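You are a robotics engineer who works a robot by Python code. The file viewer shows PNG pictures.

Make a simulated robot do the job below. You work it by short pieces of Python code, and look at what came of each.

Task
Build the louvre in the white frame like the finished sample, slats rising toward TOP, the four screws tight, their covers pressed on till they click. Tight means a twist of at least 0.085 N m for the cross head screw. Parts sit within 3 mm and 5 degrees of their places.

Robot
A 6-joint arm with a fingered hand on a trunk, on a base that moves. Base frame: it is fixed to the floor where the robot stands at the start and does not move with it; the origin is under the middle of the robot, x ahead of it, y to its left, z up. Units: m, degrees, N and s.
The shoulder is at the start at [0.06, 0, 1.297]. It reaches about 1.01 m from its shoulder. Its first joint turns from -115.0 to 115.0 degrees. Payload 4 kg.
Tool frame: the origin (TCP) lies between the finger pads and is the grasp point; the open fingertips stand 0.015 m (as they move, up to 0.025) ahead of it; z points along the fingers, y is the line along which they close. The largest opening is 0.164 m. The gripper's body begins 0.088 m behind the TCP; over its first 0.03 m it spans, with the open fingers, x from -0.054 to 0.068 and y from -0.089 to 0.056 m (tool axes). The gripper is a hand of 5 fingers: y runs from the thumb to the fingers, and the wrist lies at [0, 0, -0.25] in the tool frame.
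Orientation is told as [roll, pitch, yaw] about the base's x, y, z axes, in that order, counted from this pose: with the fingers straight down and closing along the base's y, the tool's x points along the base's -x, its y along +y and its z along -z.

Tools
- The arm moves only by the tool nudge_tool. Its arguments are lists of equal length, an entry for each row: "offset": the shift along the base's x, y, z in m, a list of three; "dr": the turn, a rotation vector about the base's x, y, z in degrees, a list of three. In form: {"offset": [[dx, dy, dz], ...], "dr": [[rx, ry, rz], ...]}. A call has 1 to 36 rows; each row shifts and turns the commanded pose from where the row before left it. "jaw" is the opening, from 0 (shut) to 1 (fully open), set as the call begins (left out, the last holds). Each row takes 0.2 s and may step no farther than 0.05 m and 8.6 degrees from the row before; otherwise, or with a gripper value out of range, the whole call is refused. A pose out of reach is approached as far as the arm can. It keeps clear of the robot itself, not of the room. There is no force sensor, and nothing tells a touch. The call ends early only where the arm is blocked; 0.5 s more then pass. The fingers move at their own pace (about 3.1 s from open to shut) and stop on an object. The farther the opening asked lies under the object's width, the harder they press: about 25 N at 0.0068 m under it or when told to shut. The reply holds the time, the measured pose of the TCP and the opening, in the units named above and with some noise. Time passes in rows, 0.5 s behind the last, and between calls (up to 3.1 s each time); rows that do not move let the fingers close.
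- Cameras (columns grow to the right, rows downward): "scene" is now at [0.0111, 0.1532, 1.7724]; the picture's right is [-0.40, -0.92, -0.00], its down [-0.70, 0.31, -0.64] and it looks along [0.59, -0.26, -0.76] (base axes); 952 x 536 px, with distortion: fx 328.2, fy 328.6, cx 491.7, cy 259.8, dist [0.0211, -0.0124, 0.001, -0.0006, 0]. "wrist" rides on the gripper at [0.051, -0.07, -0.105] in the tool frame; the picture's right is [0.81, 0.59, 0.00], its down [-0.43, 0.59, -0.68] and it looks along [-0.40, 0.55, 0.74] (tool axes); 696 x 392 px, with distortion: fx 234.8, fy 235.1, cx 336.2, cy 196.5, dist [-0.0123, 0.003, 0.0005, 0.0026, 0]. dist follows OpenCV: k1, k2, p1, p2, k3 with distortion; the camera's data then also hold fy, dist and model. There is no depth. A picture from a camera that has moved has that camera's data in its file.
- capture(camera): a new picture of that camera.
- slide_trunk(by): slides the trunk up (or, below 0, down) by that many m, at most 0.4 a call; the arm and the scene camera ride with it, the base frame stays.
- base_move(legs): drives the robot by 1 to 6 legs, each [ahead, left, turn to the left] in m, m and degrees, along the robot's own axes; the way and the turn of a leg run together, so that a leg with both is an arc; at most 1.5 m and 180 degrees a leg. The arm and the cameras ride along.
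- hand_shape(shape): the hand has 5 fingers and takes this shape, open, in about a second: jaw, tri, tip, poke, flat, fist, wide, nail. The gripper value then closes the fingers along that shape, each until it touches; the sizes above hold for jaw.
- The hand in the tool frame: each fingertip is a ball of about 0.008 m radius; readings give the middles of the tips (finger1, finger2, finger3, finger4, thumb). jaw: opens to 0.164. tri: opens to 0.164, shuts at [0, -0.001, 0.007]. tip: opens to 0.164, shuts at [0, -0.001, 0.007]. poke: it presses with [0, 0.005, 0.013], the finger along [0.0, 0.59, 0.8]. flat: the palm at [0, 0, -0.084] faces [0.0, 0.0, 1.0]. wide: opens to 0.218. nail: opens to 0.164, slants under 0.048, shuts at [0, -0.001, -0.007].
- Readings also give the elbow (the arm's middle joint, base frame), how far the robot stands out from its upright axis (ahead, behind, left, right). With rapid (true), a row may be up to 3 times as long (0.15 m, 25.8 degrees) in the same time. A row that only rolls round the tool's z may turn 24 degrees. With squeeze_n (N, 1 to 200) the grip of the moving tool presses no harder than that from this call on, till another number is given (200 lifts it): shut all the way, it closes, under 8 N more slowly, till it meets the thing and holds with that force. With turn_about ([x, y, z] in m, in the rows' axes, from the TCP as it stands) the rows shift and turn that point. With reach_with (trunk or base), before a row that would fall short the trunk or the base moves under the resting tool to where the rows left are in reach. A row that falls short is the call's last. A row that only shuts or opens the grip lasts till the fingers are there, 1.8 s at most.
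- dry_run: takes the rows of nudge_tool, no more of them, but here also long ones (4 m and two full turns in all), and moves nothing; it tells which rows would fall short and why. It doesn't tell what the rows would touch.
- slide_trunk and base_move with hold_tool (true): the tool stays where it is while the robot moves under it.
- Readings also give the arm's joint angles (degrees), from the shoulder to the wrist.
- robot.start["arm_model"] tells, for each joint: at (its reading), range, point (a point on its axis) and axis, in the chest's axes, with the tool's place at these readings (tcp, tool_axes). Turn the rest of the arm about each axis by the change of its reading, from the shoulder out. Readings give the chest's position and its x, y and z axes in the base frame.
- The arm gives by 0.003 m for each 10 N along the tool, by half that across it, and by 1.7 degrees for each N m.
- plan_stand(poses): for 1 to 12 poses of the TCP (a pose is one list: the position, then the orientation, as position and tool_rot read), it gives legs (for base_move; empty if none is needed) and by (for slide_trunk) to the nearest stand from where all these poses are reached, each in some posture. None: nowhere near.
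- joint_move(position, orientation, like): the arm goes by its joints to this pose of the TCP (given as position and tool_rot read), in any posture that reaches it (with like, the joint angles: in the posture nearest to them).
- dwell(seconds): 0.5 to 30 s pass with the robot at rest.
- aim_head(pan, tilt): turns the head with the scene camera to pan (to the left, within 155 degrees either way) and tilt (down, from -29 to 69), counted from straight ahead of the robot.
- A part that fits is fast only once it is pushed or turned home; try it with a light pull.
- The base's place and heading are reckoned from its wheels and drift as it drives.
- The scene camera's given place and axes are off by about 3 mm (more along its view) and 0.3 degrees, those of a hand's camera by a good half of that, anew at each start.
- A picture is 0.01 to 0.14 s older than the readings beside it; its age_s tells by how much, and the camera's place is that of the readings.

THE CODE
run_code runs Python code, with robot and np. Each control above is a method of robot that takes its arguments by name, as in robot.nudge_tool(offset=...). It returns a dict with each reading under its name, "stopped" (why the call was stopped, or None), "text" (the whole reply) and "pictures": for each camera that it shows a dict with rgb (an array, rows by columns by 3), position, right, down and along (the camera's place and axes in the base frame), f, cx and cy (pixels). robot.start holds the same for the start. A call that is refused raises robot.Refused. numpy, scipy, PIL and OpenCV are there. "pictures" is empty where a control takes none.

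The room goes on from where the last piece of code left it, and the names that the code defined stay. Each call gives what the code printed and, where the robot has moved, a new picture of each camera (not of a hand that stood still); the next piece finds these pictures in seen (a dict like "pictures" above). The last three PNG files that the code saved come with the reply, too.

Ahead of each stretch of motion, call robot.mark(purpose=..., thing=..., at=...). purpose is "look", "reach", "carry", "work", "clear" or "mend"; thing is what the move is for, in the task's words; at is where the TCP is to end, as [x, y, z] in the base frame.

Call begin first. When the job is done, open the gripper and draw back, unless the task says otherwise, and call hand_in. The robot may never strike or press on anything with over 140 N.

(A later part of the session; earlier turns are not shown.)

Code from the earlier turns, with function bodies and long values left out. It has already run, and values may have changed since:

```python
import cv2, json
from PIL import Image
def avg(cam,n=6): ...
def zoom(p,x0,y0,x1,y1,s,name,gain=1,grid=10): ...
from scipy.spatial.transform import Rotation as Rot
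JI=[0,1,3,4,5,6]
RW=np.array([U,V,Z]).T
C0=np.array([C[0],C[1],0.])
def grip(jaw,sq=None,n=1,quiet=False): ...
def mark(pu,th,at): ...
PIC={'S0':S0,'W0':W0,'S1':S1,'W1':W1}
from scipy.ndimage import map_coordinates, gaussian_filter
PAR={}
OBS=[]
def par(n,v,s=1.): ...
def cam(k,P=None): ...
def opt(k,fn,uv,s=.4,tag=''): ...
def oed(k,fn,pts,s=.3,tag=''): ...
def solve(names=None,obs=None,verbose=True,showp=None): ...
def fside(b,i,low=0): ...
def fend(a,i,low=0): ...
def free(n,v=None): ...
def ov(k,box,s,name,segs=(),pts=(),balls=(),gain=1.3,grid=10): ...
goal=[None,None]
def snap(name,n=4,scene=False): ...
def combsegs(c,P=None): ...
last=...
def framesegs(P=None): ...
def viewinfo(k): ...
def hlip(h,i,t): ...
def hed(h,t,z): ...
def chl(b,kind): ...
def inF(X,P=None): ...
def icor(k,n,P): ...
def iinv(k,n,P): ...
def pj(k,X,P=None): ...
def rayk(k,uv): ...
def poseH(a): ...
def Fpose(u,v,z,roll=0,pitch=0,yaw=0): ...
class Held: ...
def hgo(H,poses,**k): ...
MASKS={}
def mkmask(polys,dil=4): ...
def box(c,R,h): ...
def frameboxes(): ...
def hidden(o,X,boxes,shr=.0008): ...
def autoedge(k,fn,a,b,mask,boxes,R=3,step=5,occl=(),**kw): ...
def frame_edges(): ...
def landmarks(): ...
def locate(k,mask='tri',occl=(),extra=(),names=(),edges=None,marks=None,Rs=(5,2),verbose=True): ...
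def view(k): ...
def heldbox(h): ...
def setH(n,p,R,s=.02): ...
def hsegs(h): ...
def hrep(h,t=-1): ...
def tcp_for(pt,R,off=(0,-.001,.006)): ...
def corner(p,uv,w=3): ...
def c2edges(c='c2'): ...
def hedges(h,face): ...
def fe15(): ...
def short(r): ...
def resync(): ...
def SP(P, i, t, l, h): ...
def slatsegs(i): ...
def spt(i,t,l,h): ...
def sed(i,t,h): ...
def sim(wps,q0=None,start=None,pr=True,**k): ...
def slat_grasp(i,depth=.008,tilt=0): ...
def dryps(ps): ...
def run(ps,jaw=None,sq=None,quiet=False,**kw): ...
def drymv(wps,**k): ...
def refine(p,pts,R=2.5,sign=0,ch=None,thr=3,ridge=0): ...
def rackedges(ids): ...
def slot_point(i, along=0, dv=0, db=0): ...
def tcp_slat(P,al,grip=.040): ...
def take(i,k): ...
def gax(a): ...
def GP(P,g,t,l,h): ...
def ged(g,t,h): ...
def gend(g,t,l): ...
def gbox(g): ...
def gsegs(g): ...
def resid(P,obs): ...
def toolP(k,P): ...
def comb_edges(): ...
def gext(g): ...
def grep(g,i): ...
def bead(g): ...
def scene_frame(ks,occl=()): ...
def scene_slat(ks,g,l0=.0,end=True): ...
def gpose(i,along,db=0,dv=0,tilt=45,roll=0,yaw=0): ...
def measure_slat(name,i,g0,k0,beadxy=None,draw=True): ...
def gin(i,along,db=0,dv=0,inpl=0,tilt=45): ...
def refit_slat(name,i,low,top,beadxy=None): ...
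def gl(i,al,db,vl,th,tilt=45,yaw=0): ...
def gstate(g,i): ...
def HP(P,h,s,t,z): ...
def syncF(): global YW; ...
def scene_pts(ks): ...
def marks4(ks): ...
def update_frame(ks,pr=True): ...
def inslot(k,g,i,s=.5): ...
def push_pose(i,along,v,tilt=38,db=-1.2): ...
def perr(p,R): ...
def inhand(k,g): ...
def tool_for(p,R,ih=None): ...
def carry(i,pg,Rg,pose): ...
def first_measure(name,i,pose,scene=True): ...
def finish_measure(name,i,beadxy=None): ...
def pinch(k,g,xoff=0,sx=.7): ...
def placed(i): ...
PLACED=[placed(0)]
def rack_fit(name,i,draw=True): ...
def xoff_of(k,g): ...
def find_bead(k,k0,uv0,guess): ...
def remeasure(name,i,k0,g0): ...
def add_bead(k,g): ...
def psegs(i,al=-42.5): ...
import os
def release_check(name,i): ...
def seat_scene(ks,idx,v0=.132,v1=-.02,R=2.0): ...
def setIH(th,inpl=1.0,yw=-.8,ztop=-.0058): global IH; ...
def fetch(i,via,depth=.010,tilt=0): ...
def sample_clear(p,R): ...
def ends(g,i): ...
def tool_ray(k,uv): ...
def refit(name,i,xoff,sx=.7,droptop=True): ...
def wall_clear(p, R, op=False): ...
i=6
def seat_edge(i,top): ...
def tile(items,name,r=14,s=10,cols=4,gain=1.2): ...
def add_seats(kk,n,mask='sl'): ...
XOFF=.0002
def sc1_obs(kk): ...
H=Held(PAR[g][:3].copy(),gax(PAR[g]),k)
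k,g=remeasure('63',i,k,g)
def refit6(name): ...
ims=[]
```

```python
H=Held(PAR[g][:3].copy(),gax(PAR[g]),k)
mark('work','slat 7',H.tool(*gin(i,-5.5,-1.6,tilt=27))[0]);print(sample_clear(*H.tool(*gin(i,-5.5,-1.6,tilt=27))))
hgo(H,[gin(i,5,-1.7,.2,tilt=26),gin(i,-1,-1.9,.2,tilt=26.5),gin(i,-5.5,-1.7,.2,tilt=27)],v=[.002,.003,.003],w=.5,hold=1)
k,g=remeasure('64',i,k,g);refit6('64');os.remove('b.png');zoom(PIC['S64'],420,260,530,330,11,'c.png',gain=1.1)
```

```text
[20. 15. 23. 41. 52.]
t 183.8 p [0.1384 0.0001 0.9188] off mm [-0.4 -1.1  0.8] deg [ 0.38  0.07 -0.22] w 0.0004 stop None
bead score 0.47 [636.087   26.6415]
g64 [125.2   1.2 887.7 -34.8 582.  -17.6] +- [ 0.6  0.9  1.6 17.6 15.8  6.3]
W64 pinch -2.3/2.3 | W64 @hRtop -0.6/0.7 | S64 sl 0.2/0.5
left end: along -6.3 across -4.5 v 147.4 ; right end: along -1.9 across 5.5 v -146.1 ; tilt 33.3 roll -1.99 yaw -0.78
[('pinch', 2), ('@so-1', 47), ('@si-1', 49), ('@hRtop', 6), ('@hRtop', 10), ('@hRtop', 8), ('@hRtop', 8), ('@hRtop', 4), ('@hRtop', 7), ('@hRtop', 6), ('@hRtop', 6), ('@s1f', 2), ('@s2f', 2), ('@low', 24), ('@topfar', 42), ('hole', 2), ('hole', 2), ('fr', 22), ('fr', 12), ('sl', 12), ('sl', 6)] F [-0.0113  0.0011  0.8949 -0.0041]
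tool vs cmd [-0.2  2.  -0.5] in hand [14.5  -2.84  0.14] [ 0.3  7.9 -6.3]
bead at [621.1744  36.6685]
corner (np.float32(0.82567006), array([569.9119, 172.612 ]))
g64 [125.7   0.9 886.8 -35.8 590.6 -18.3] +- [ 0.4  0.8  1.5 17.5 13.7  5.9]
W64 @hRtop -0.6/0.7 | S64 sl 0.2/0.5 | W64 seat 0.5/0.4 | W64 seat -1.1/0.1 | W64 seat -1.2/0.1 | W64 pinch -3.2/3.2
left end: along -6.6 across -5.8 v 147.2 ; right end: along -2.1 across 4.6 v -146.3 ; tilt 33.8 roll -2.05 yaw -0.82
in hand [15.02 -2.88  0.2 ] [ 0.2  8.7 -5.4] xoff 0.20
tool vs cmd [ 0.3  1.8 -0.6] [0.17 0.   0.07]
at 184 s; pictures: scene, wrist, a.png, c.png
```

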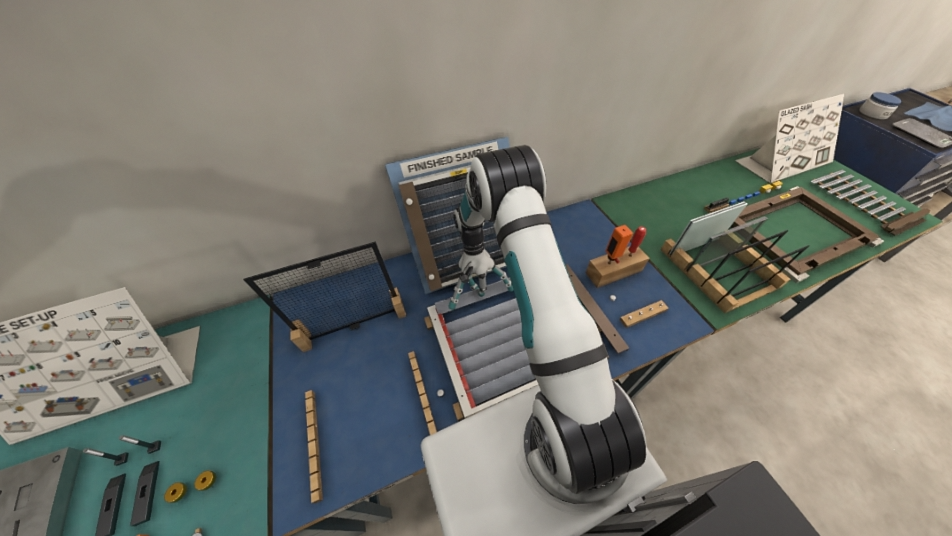

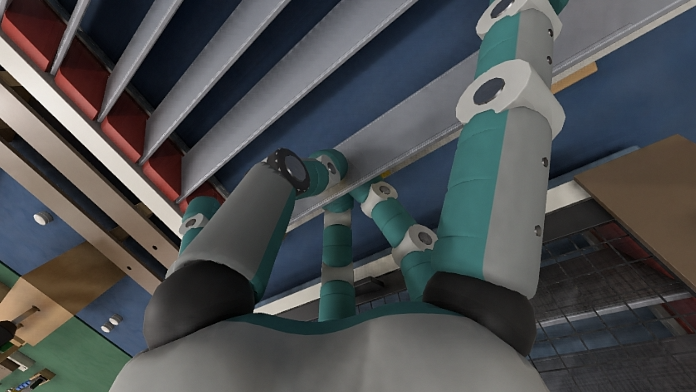

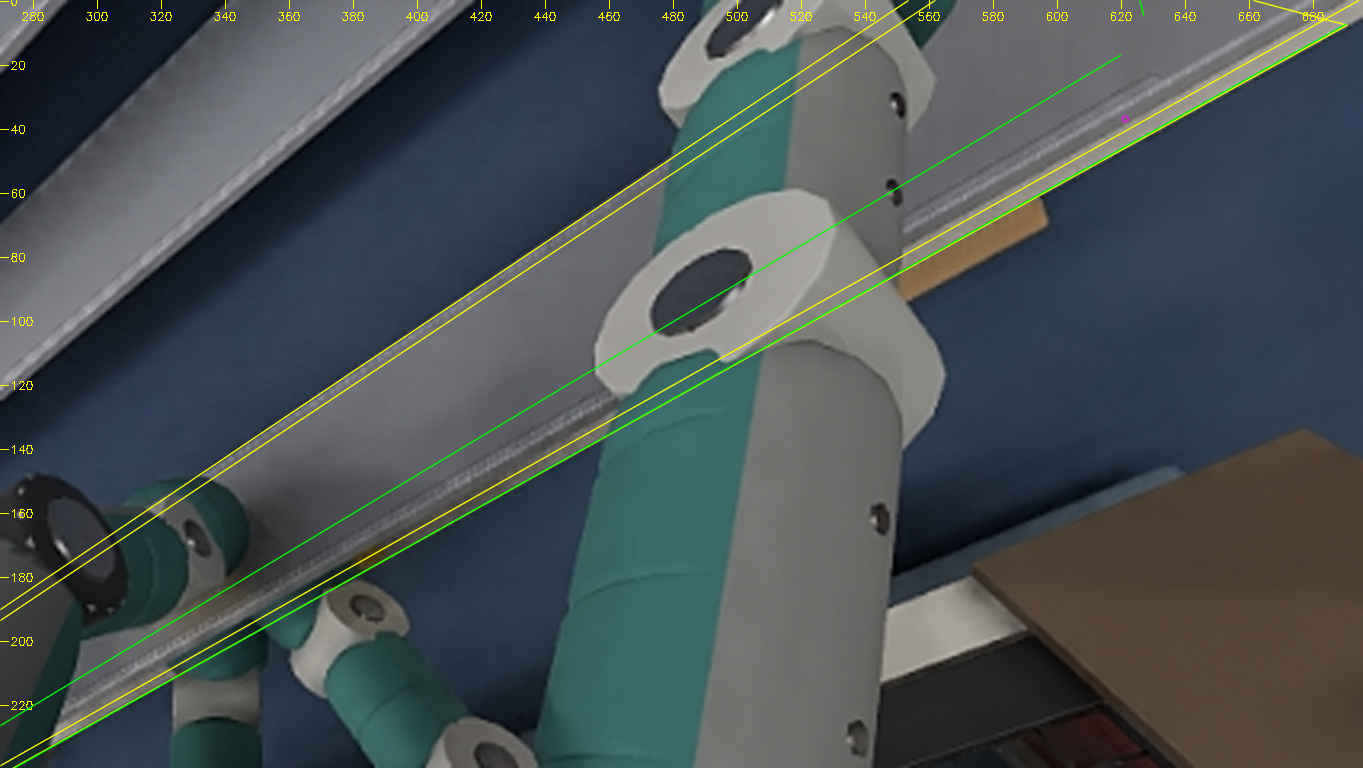

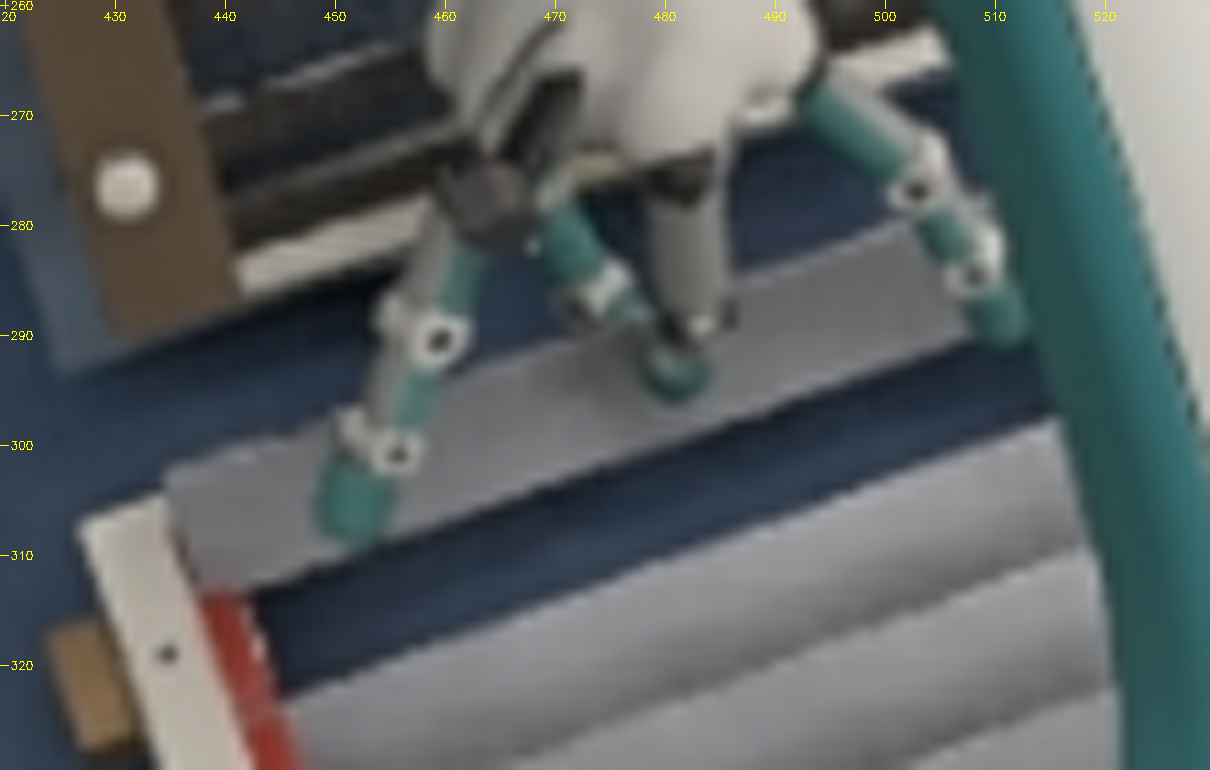

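```python
def reinit(name,i,k0,g0,R_=3):
    kk='W'+name;gg='g'+name;p0,R0=viewinfo(k0);p1,R1=viewinfo(kk);Q=R1@R0.T
    e=Rot.from_matrix(Q@gax(PAR[g0])).as_euler('ZXY');par(gg,np.r_[p1+Q@(PAR[g0][:3]-p0),e[1],e[2],e[0]],np.array([.02,.02,.02,.1,.3,.1]))
    OBS[:]=[o for o in OBS if not(o[1]==kk and o[5] in('@low','@topfar','bead')) and not(o[1]=='S'+name and o[5]=='sl')]
    for fn,a,b,t,kw in gext(gg)():
        q=autoedge(kk,fn,a,b,MASKS['sl'],[],R_,step=5)
        if len(q)>3: oed(kk,fn,q,.3,'@'+t)
    add_bead(kk,gg);scene_slat('S'+name,gg)
OBS[:]=[o for o in OBS if not(o[1]==k and o[5] in('sc1','seat'))];opt(k,free('sc1'),(573.6,177.2),.4,'sc1')
fn=fend(1,2)
for e in frame_edges():
    if e[3]=='eo1':
        q=autoedge(k,e[0],e[1],e[2],MASKS['sl'],[],2);oed(k,e[0],q,.3,'far');print(len(q))
solve(['v'+k],[o for o in OBS if o[1]==k and o[5] not in('pinch','bead','@low','@topfar')],verbose=True)
add_seats(k,6);reinit('64',i,'W63','g63');refit('64',i,XOFF,droptop=False)
ov(k,(270,0,696,240),3.2,'a.png',segs=gsegs(g)+[e[1:3] for e in comb_edges()],pts=[bead(g)(PAR),PAR['sc1']],gain=1.,grid=20)
p,R=viewinfo(k);print('tool vs cmd',np.round((p-PIC[k]['cmd'][0])*1e3,1),np.round(Rot.from_matrix(R@PIC[k]['cmd'][1].T).as_rotvec(degrees=True),2))
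```

```text
50
vW64 [ 1.7 -0.7 -0.1 -0.9 -2.2 -2.4] +- [0.3 0.1 0.2 0.9 1.1 0.5]
W64 @hRtop -0.6/0.7 | W64 sc1 [-0.2 -1. ]
bead score 0.79 [630.3148  22.3127]
g64 [125.8   0.9 884.6  12.2 457.6 -11.5] +- [ 0.2  0.5  0.8 12.   7.2  3.6]
W64 @hRtop -0.6/0.7 | W64 sc1 [-0.1 -1.2] | W64 seat -0.9/0.1 | W64 seat 1.3/0.5 | W64 seat -0.6/0.1 | W64 seat 0.7/0.3 | W64 seat -1.1/0.1 | W64 bead [0.4 0.6] | W64 pinch 0.1/0.6
left end: along -3.8 across -1.6 v 147.3 ; right end: along -7.9 across -2.6 v -146.4 ; tilt 26.2 roll 0.70 yaw -0.42
in hand [ 7.5  -0.37 -1.38] [-0.8  4.  -5.3] xoff 0.70
tool vs cmd [ 0.1  1.1 -1.3] [ 0.07 -0.07  0.14]
at 184 s; pictures: a.png
```

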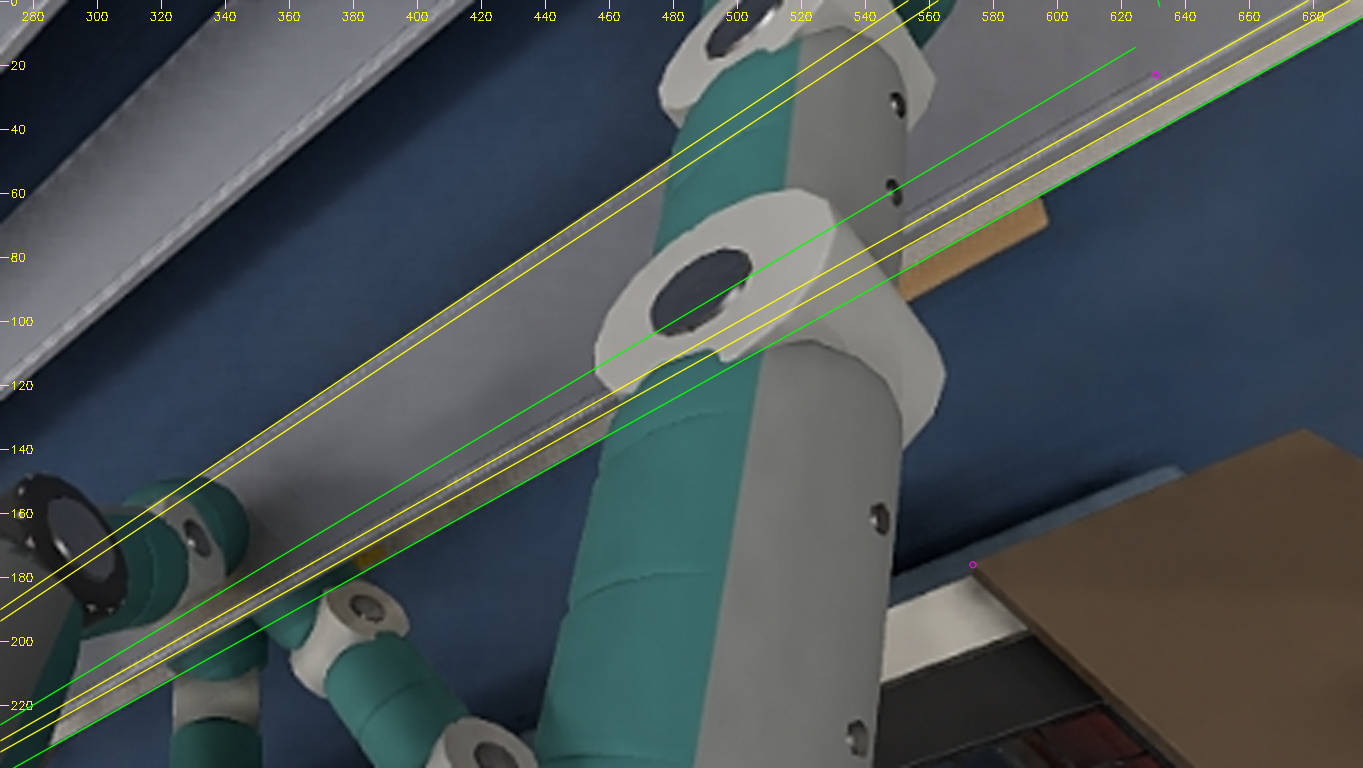

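```python
grip(.115)
snap('65',scene=True);view('W65')
zoom(PIC['S65'],420,260,530,330,11,'c.png',gain=1.1)
PAR['vW65']=PAR['vW64'].copy()
ov('W65',(270,0,696,240),3.2,'a.png',segs=psegs(6)+[e[1:3] for e in comb_edges()],pts=[PAR['sc1']],gain=1.,grid=20)
```

```text
t 185.5 p [0.1385 0.0006 0.9194] err mm [-0.2  0.5 -0.3] deg [ 0.15 -0.1   0.02] w 0.0199
at 185 s; pictures: scene, wrist, c.png, a.png
```

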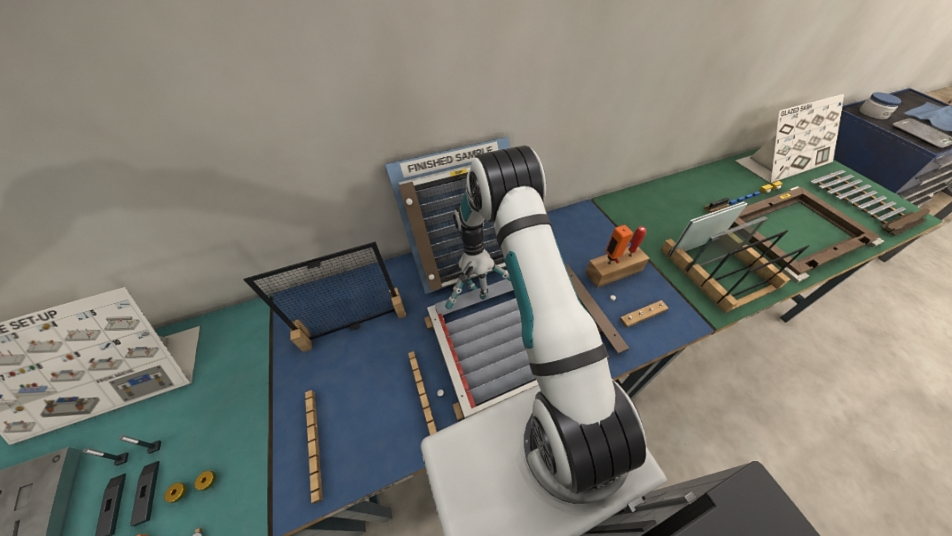

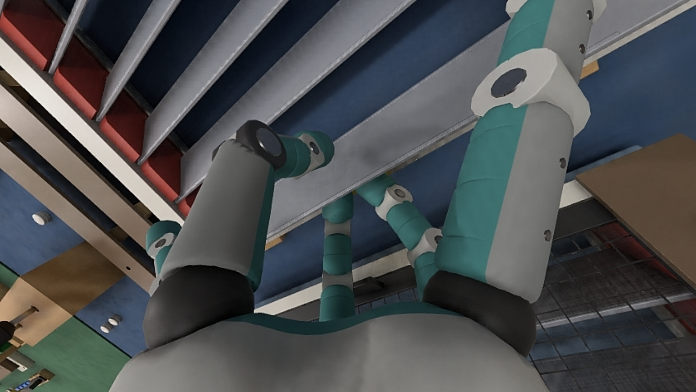

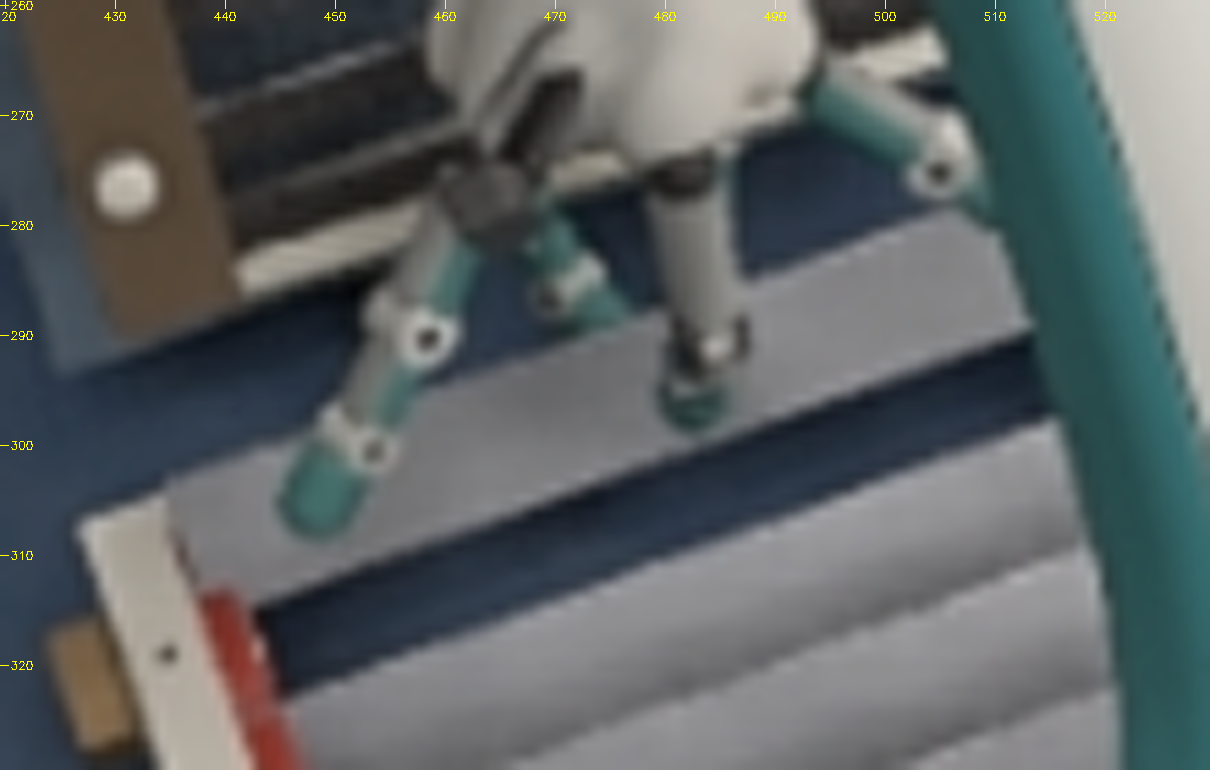

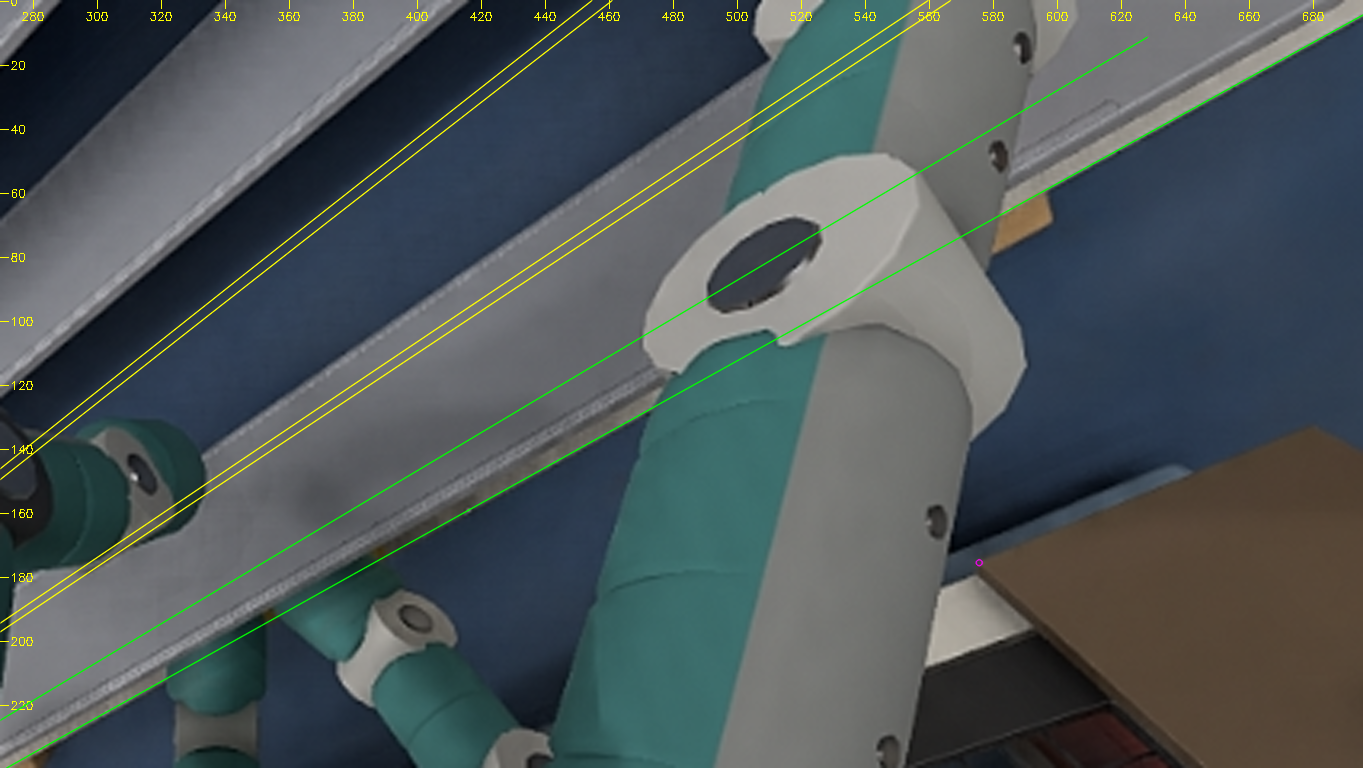

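```python
mark('clear','slat 7',goal[0])
grip(.21)
snap('66',scene=True);view('W66');PAR['vW66']=PAR['vW64'].copy()
zoom(PIC['S66'],420,260,530,330,11,'c.png',gain=1.1)
ov('W66',(270,0,696,240),3.2,'a.png',segs=psegs(6)+[e[1:3] for e in comb_edges()],pts=[PAR['sc1']],gain=1.,grid=20)
seat_scene('S66',[4,5,6]);
```

```text
t 186.4 p [0.1363 0.0007 0.9188] err mm [-2.5  0.5 -0.9] deg [ 0.15 -0.1   0.02] w 0.0356
slat 4 top edge along: left -0.6 mid -0.6 right -0.6 n 40 rms 0.35
slat 5 top edge along: left -0.9 mid -1.1 right -1.2 n 40 rms 0.31
slat 6 top edge along: left -1.0 mid -1.3 right -1.6 n 34 rms 0.37
at 186 s; pictures: scene, wrist, c.png, a.png
```

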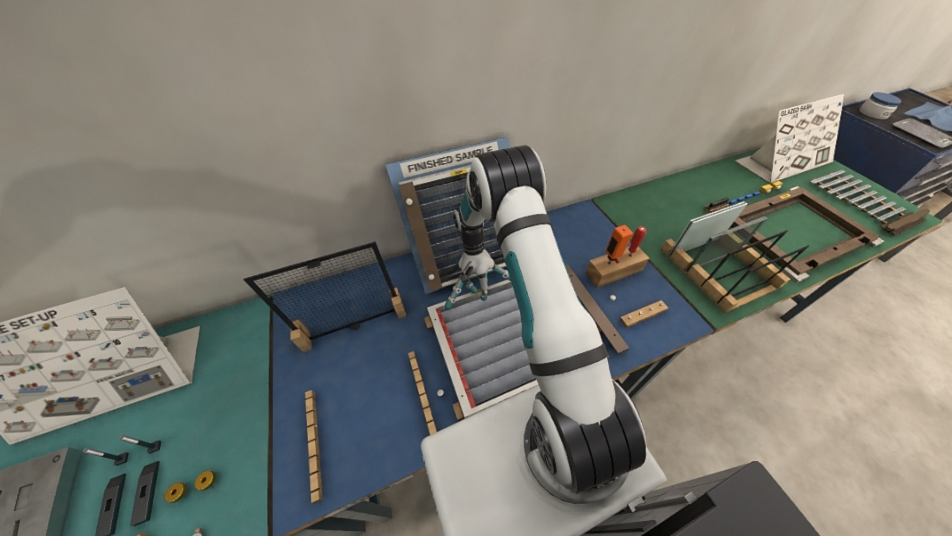

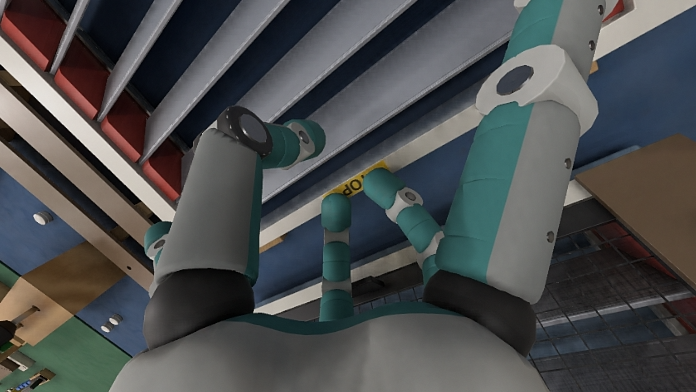

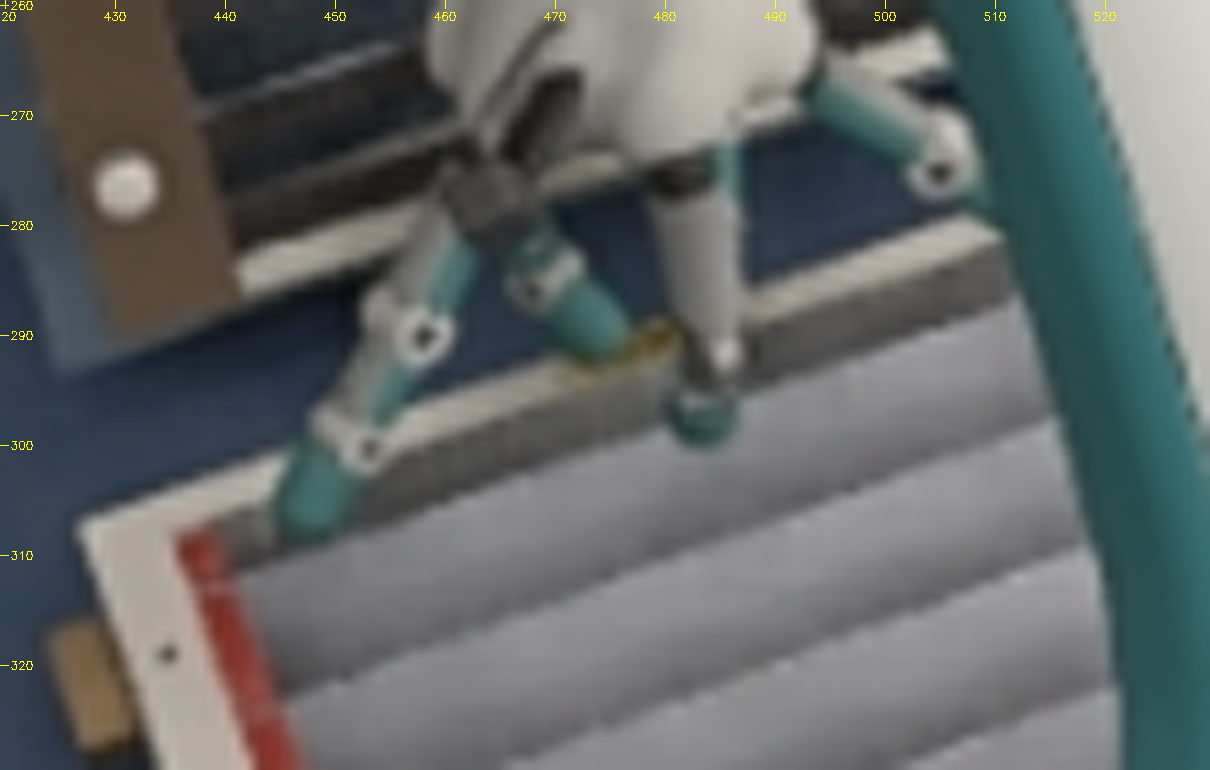

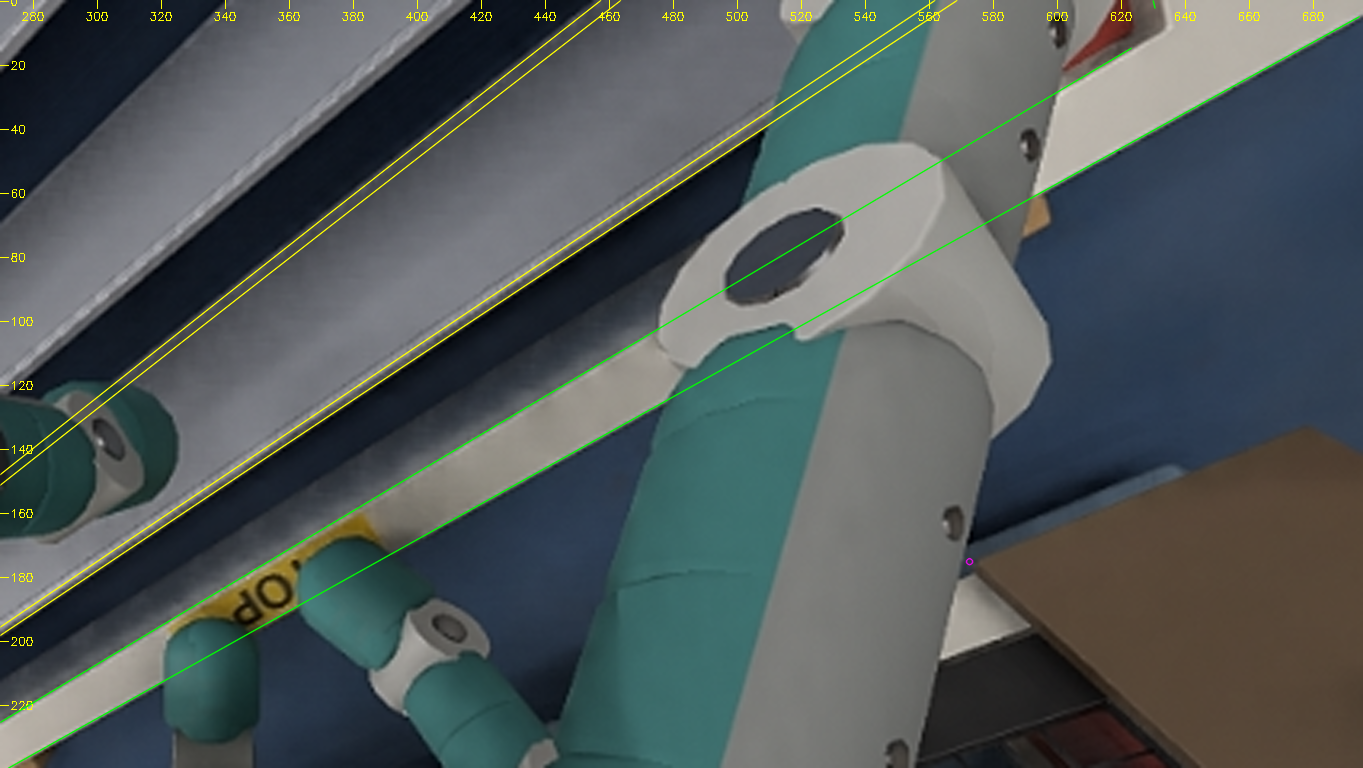

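```python
PLACED.append(placed(6))
am=robot.start['arm_model'];print(am)
print({a:b for a,b in last.items() if a not in('text','pictures')})
print([n for n in PIC]);print([n for n in PAR if n[0] not in 'vg'])
```

```text
{'at': [70.77, 17.75, 0.0, 108.09, -0.01, 54.16, -160.77], 'range': [[-112.0, 112.0], [-18.0, 155.0], [0.0, 0.0], [2.0, 147.0], [-164.0, 164.0], [-81.0, 81.0], [-172.0, 172.0]], 'point': [[0.0597, 0.0009, -0.0997], [0.0597, 0.001, 0.0003], [0.0703, -0.0294, 0.1012], [0.1073, -0.1354, 0.3245], [0.1493, -0.256, 0.2805], [0.2227, -0.4665, 0.1197], [0.2227, -0.4665, 0.0497]], 'axis': [[0.0002, -0.0008, -1.0], [0.9442, 0.3293, 0.0], [0.0, 0.0, 0.0], [0.9442, 0.3293, 0.0], [0.2671, -0.7659, -0.5849], [0.9442, 0.3294, -0.0002], [0.0001, -0.0008, -1.0]], 'slides': [False, False, False, False, False, False, False], 'tcp': [0.2228, -0.4667, -0.1303], 'tool_axes': [[-1.0, 0.0, -0.0001], [0.0, 1.0, -0.0008], [0.0001, -0.0008, -1.0]]}
{'stopped': None, 'clock': 186.4, 'position': [0.8054, -0.3161, 0.9188], 'tool_rot': [-18.7, 0.6, -97.9], 'gripper_width': 0.0356, 'shape': 'tri', 'fingertips': [[0.1127, -0.0363, -0.0104], [0.0138, 0.0201, 0.0059], [-0.0156, 0.0211, 0.006], [-0.1116, -0.0363, -0.011], [0.0005, -0.0249, 0.0053]], 'joint angles': [5.3, 55.9, 0.0, 88.4, -0.4, 54.5, -2.7], 'elbow': [0.6211, -0.2838, 1.4634], "joints allow a turn about the tool's z of": [170.0, -170.0], 'trunk travel left (down, up)': [-0.825, 0.165], 'robot x, y, heading': [0.2541, -0.2138, -5.5], 'stands out': [0.694, 0.347, 0.31, 0.319], 'chest position': [0.2549, -0.2159, 1.2969], 'chest axes': [[0.9957, -0.0925, -0.002], [0.0925, 0.9957, -0.0006], [0.002, 0.0004, 1.0]], 'head pan, tilt': [-23.6, 49.9]}
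['S0', 'W0', 'S1', 'W1', 'W2', 'S2', 'W3', 'S3', 'W4', 'S4', 'W5', 'S5', 'W5b', 'S5b', 'W5c', 'W6', 'W7', 'S7', 'W8', 'S8', 'W9', 'S9', 'W10', 'W11', 'W12', 'W13', 'S13', 'W14', 'W15', 'S15', 'W16', 'S16', 'W17', 'W18', 'S18', 'W19', 'S19', 'W20', 'S20', 'W21', 'W22', 'W23', 'S23', 'W24', 'S24', 'W25', 'S25', 'W26', 'S26', 'W27', 'S27', 'W28', 'S28', 'W29', 'S29', 'W30', 'S30', 'W31', 'S31', 'W32', 'S32', 'W33', 'S33', 'W34', 'S34', 'W35', 'S35', 'W36', 'S36', 'W37', 'S37', 'W38', 'S38', 'W39', 'S39', 'W40', 'S40', 'W41', 'S41', 'W42', 'S42', 'W43', 'S43', 'W44', 'S44', 'W45', 'S45', 'W46', 'S46', 'W47', 'S47', 'W48', 'S48', 'W49', 'S49', 'W50', 'S50', 'W51', 'S51', 'W52', 'S52', 'W53', 'S53', 'W54', 'S54', 'W55', 'S55', 'W56', 'S56', 'W57', 'S57', 'W58', 'S58', 'W59', 'S59', 'W60', 'S60', 'W61', 'S61', 'W62', 'S62', 'W63', 'S63', 'W64', 'S64', 'W65', 'S65', 'W66', 'S66']
['dW', 'dS', 'base0', 'F', 'Fd', 's1n', 's1f', 's2n', 's2f', 'c1', 'c2', 'cd', 'h7', 'ch', 'iW', 'iS', 'h6', 'h8', 'hR', 'h15', 'h14', 'h16', 'hL', 'h17', 'h18', 'sd', 'rk', 'sl0', 'sl1', 'sl2', 'sl3', 'sl4', 'sl5', 'sl6', 'tmp', 'seat', 'sc1']
at 186 s; pictures: none, as the robot has not moved
```

```python
print(RW,C0,JI)
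top=np.array([.208,.391,1.16])
for kk in PIC:
    o,R=cam(kk);q=(top-o)@R
    if kk[0]=='W' and q[2]>.02 and abs(q[0])<1.5*q[2] and abs(q[1])<.85*q[2]: print(kk,np.round(o,3),np.round(pj(kk,top)[0]),round(q[2],2))
for kk in['S0','S1','S2','S66']: print(kk,np.round(cam(kk)[0],3),np.round(pj(kk,top)[0]))
PIC['Sm']=avg('scene',12)
zoom(PIC['Sm'],235,230,420,360,7,'a.png',gain=1.4)
zoom(PIC['Sm'],295,248,335,278,28,'b.png',gain=1.6,grid=5)
```

```text
[[ 0.9951  0.0993  0.    ]
 [-0.0993  0.9951  0.    ]
 [ 0.      0.      1.    ]] [ 0.6697 -0.3033  0.    ] [0, 1, 3, 4, 5, 6]
S0 [-0.701  0.387  1.769] [400. 171.]
S1 [-0.414  0.198  1.769] [313. 264.]
S2 [-0.414  0.199  1.769] [313. 264.]
S66 [-0.412  0.2    1.769] [313. 263.]
at 186 s; pictures: a.png, b.png
```

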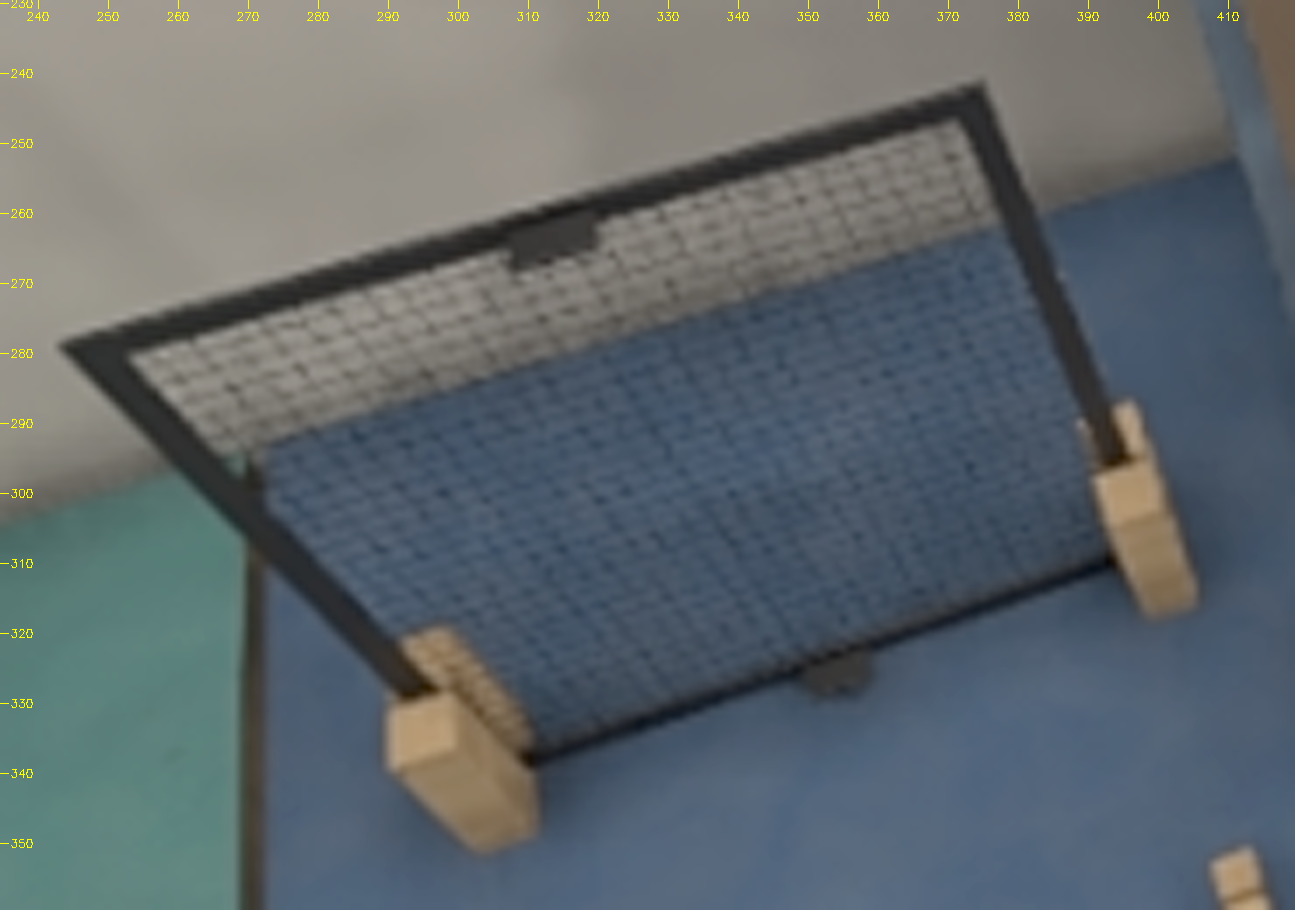

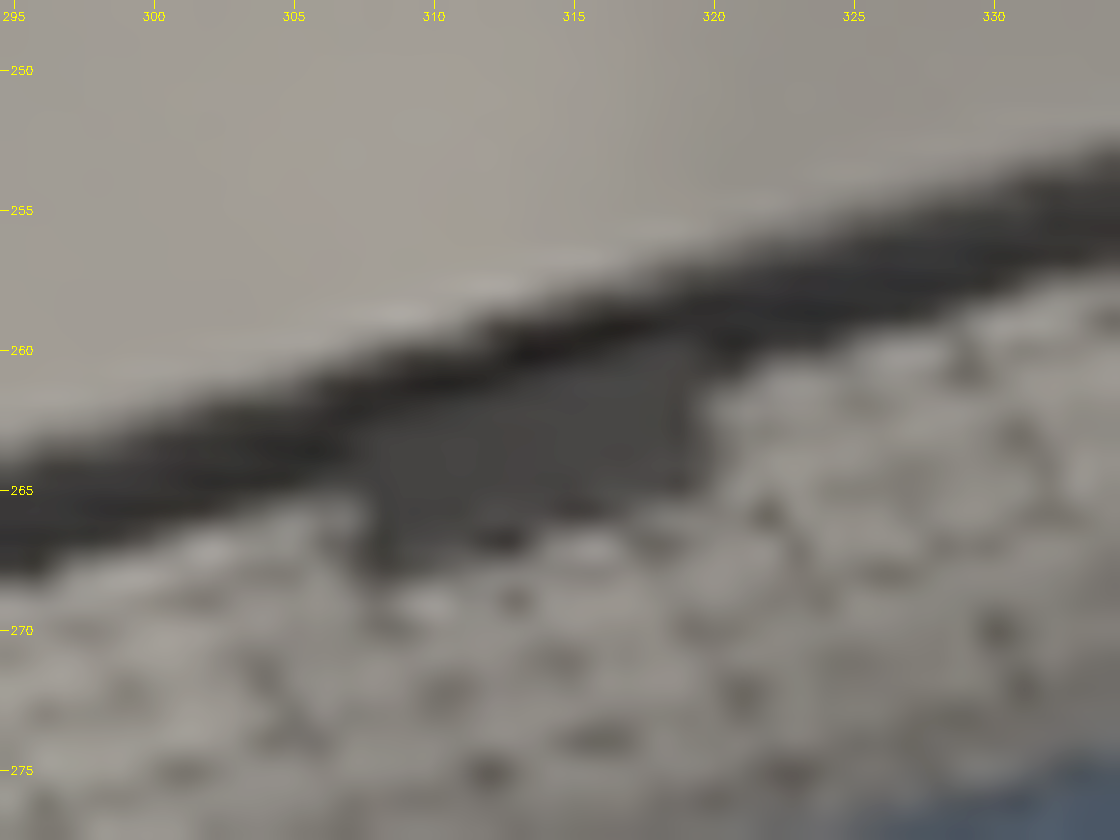

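```python
def seenin(X,mask='op'):
    out=[]
    for kk in PIC:
        if kk[0]!='W': continue
        o,R=cam(kk);q=(np.array(X)-o)@R
        if q[2]>.02 and abs(q[0])<1.5*q[2] and abs(q[1])<.85*q[2]:
            uv=pj(kk,X)[0]
            if 5<uv[0]<690 and 5<uv[1]<386 and not(uv[1]>305 and 130<uv[0]<545): out.append((kk,uv,round(np.linalg.norm(q),2)))
    return out
A=seenin([.208,.391,.855]);print([(a,np.round(b),c) for a,b,c in A])
Bb=seenin([.208,-.029,.93]);print([(a,np.round(b),c) for a,b,c in Bb])
tile([(a,b) for a,b,c in A][:12],'a.png',r=30,s=5,gain=1.8)
tile([(a,b) for a,b,c in Bb][:16],'b.png',r=30,s=5,gain=1.8)
```

```text
[('W0', array([274., 296.]), np.float64(1.04)), ('W1', array([371., 302.]), np.float64(1.08)), ('W2', array([627., 205.]), np.float64(0.85)), ('W4', array([467., 156.]), np.float64(0.33)), ('W5', array([394., 194.]), np.float64(0.24)), ('W5b', array([394., 195.]), np.float64(0.24)), ('W5c', array([393., 196.]), np.float64(0.24)), ('W6', array([396., 223.]), np.float64(0.22)), ('W13', array([374., 170.]), np.float64(0.21)), ('W14', array([378., 190.]), np.float64(0.19)), ('W15', array([317., 293.]), np.float64(0.47)), ('W16', array([314., 289.]), np.float64(0.46)), ('W17', array([313., 298.]), np.float64(0.46)), ('W18', array([313., 297.]), np.float64(0.46)), ('W19', array([285., 303.]), np.float64(0.52)), ('W37', array([468., 304.]), np.float64(0.42)), ('W43', array([454., 281.]), np.float64(0.39)), ('W49', array([439., 254.]), np.float64(0.36)), ('W55', array([435., 256.]), np.float64(0.32)), ('W61', array([424., 246.]), np.float64(0.29))]
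[('W0', array([168., 263.]), np.float64(0.8)), ('W1', array([302., 278.]), np.float64(0.73)), ('W2', array([455., 232.]), np.float64(0.55)), ('W3', array([436., 238.]), np.float64(0.35)), ('W4', array([227., 303.]), np.float64(0.47)), ('W13', array([124., 347.]), np.float64(0.49)), ('W14', array([111., 370.]), np.float64(0.49)), ('W62', array([352., 265.]), np.float64(0.18)), ('W63', array([352., 272.]), np.float64(0.17)), ('W64', array([358., 293.]), np.float64(0.17)), ('W65', array([357., 293.]), np.float64(0.17)), ('W66', array([359., 291.]), np.float64(0.17))]
at 186 s; pictures: a.png, b.png
```

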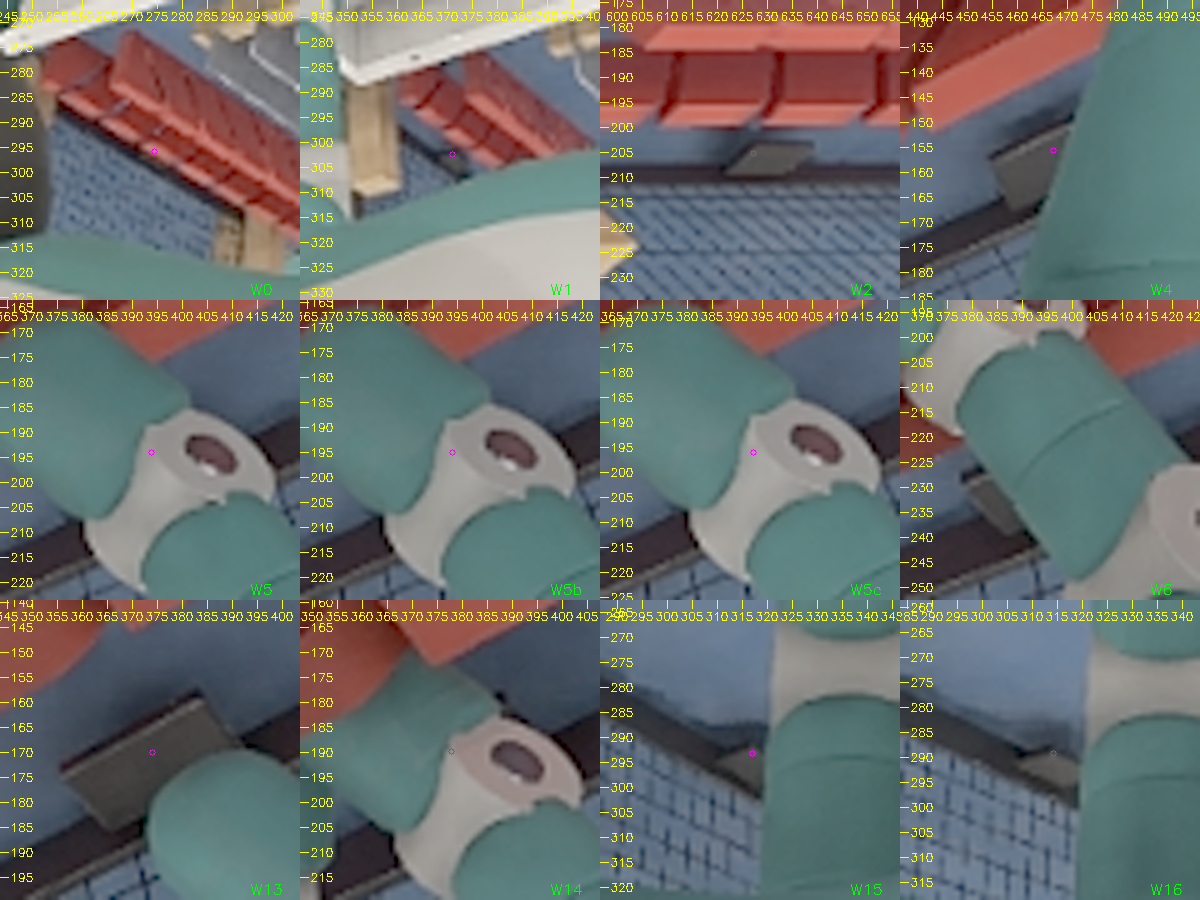

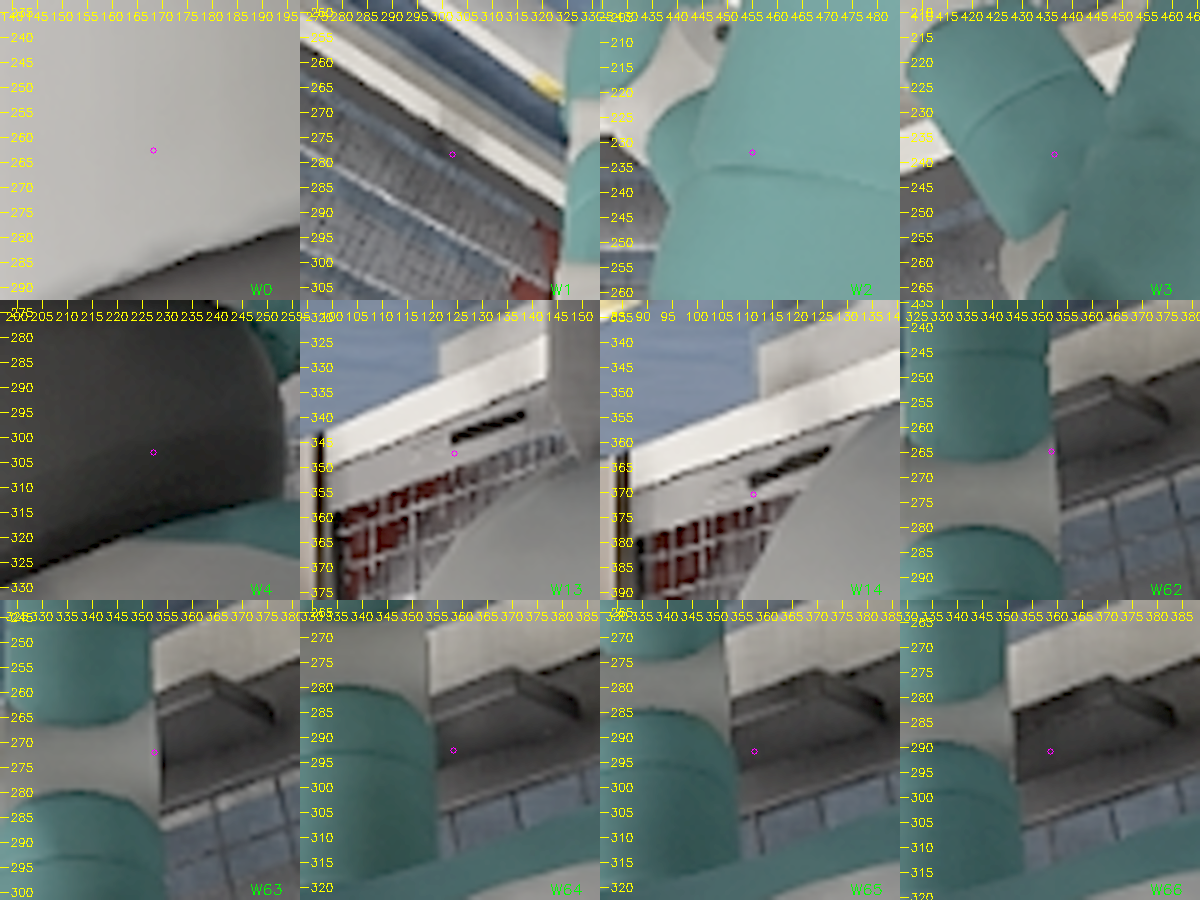

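```python
zoom(PIC['W13'],335,140,415,215,14,'a.png',gain=2.0,grid=5)
zoom(PIC['W61'],500,150,696,392,4.3,'b.png',gain=1.6,grid=10)
zoom(PIC['S0'],345,140,470,250,9,'c.png',gain=1.4,grid=10)
```

```text
at 186 s; pictures: a.png, b.png, c.png
```

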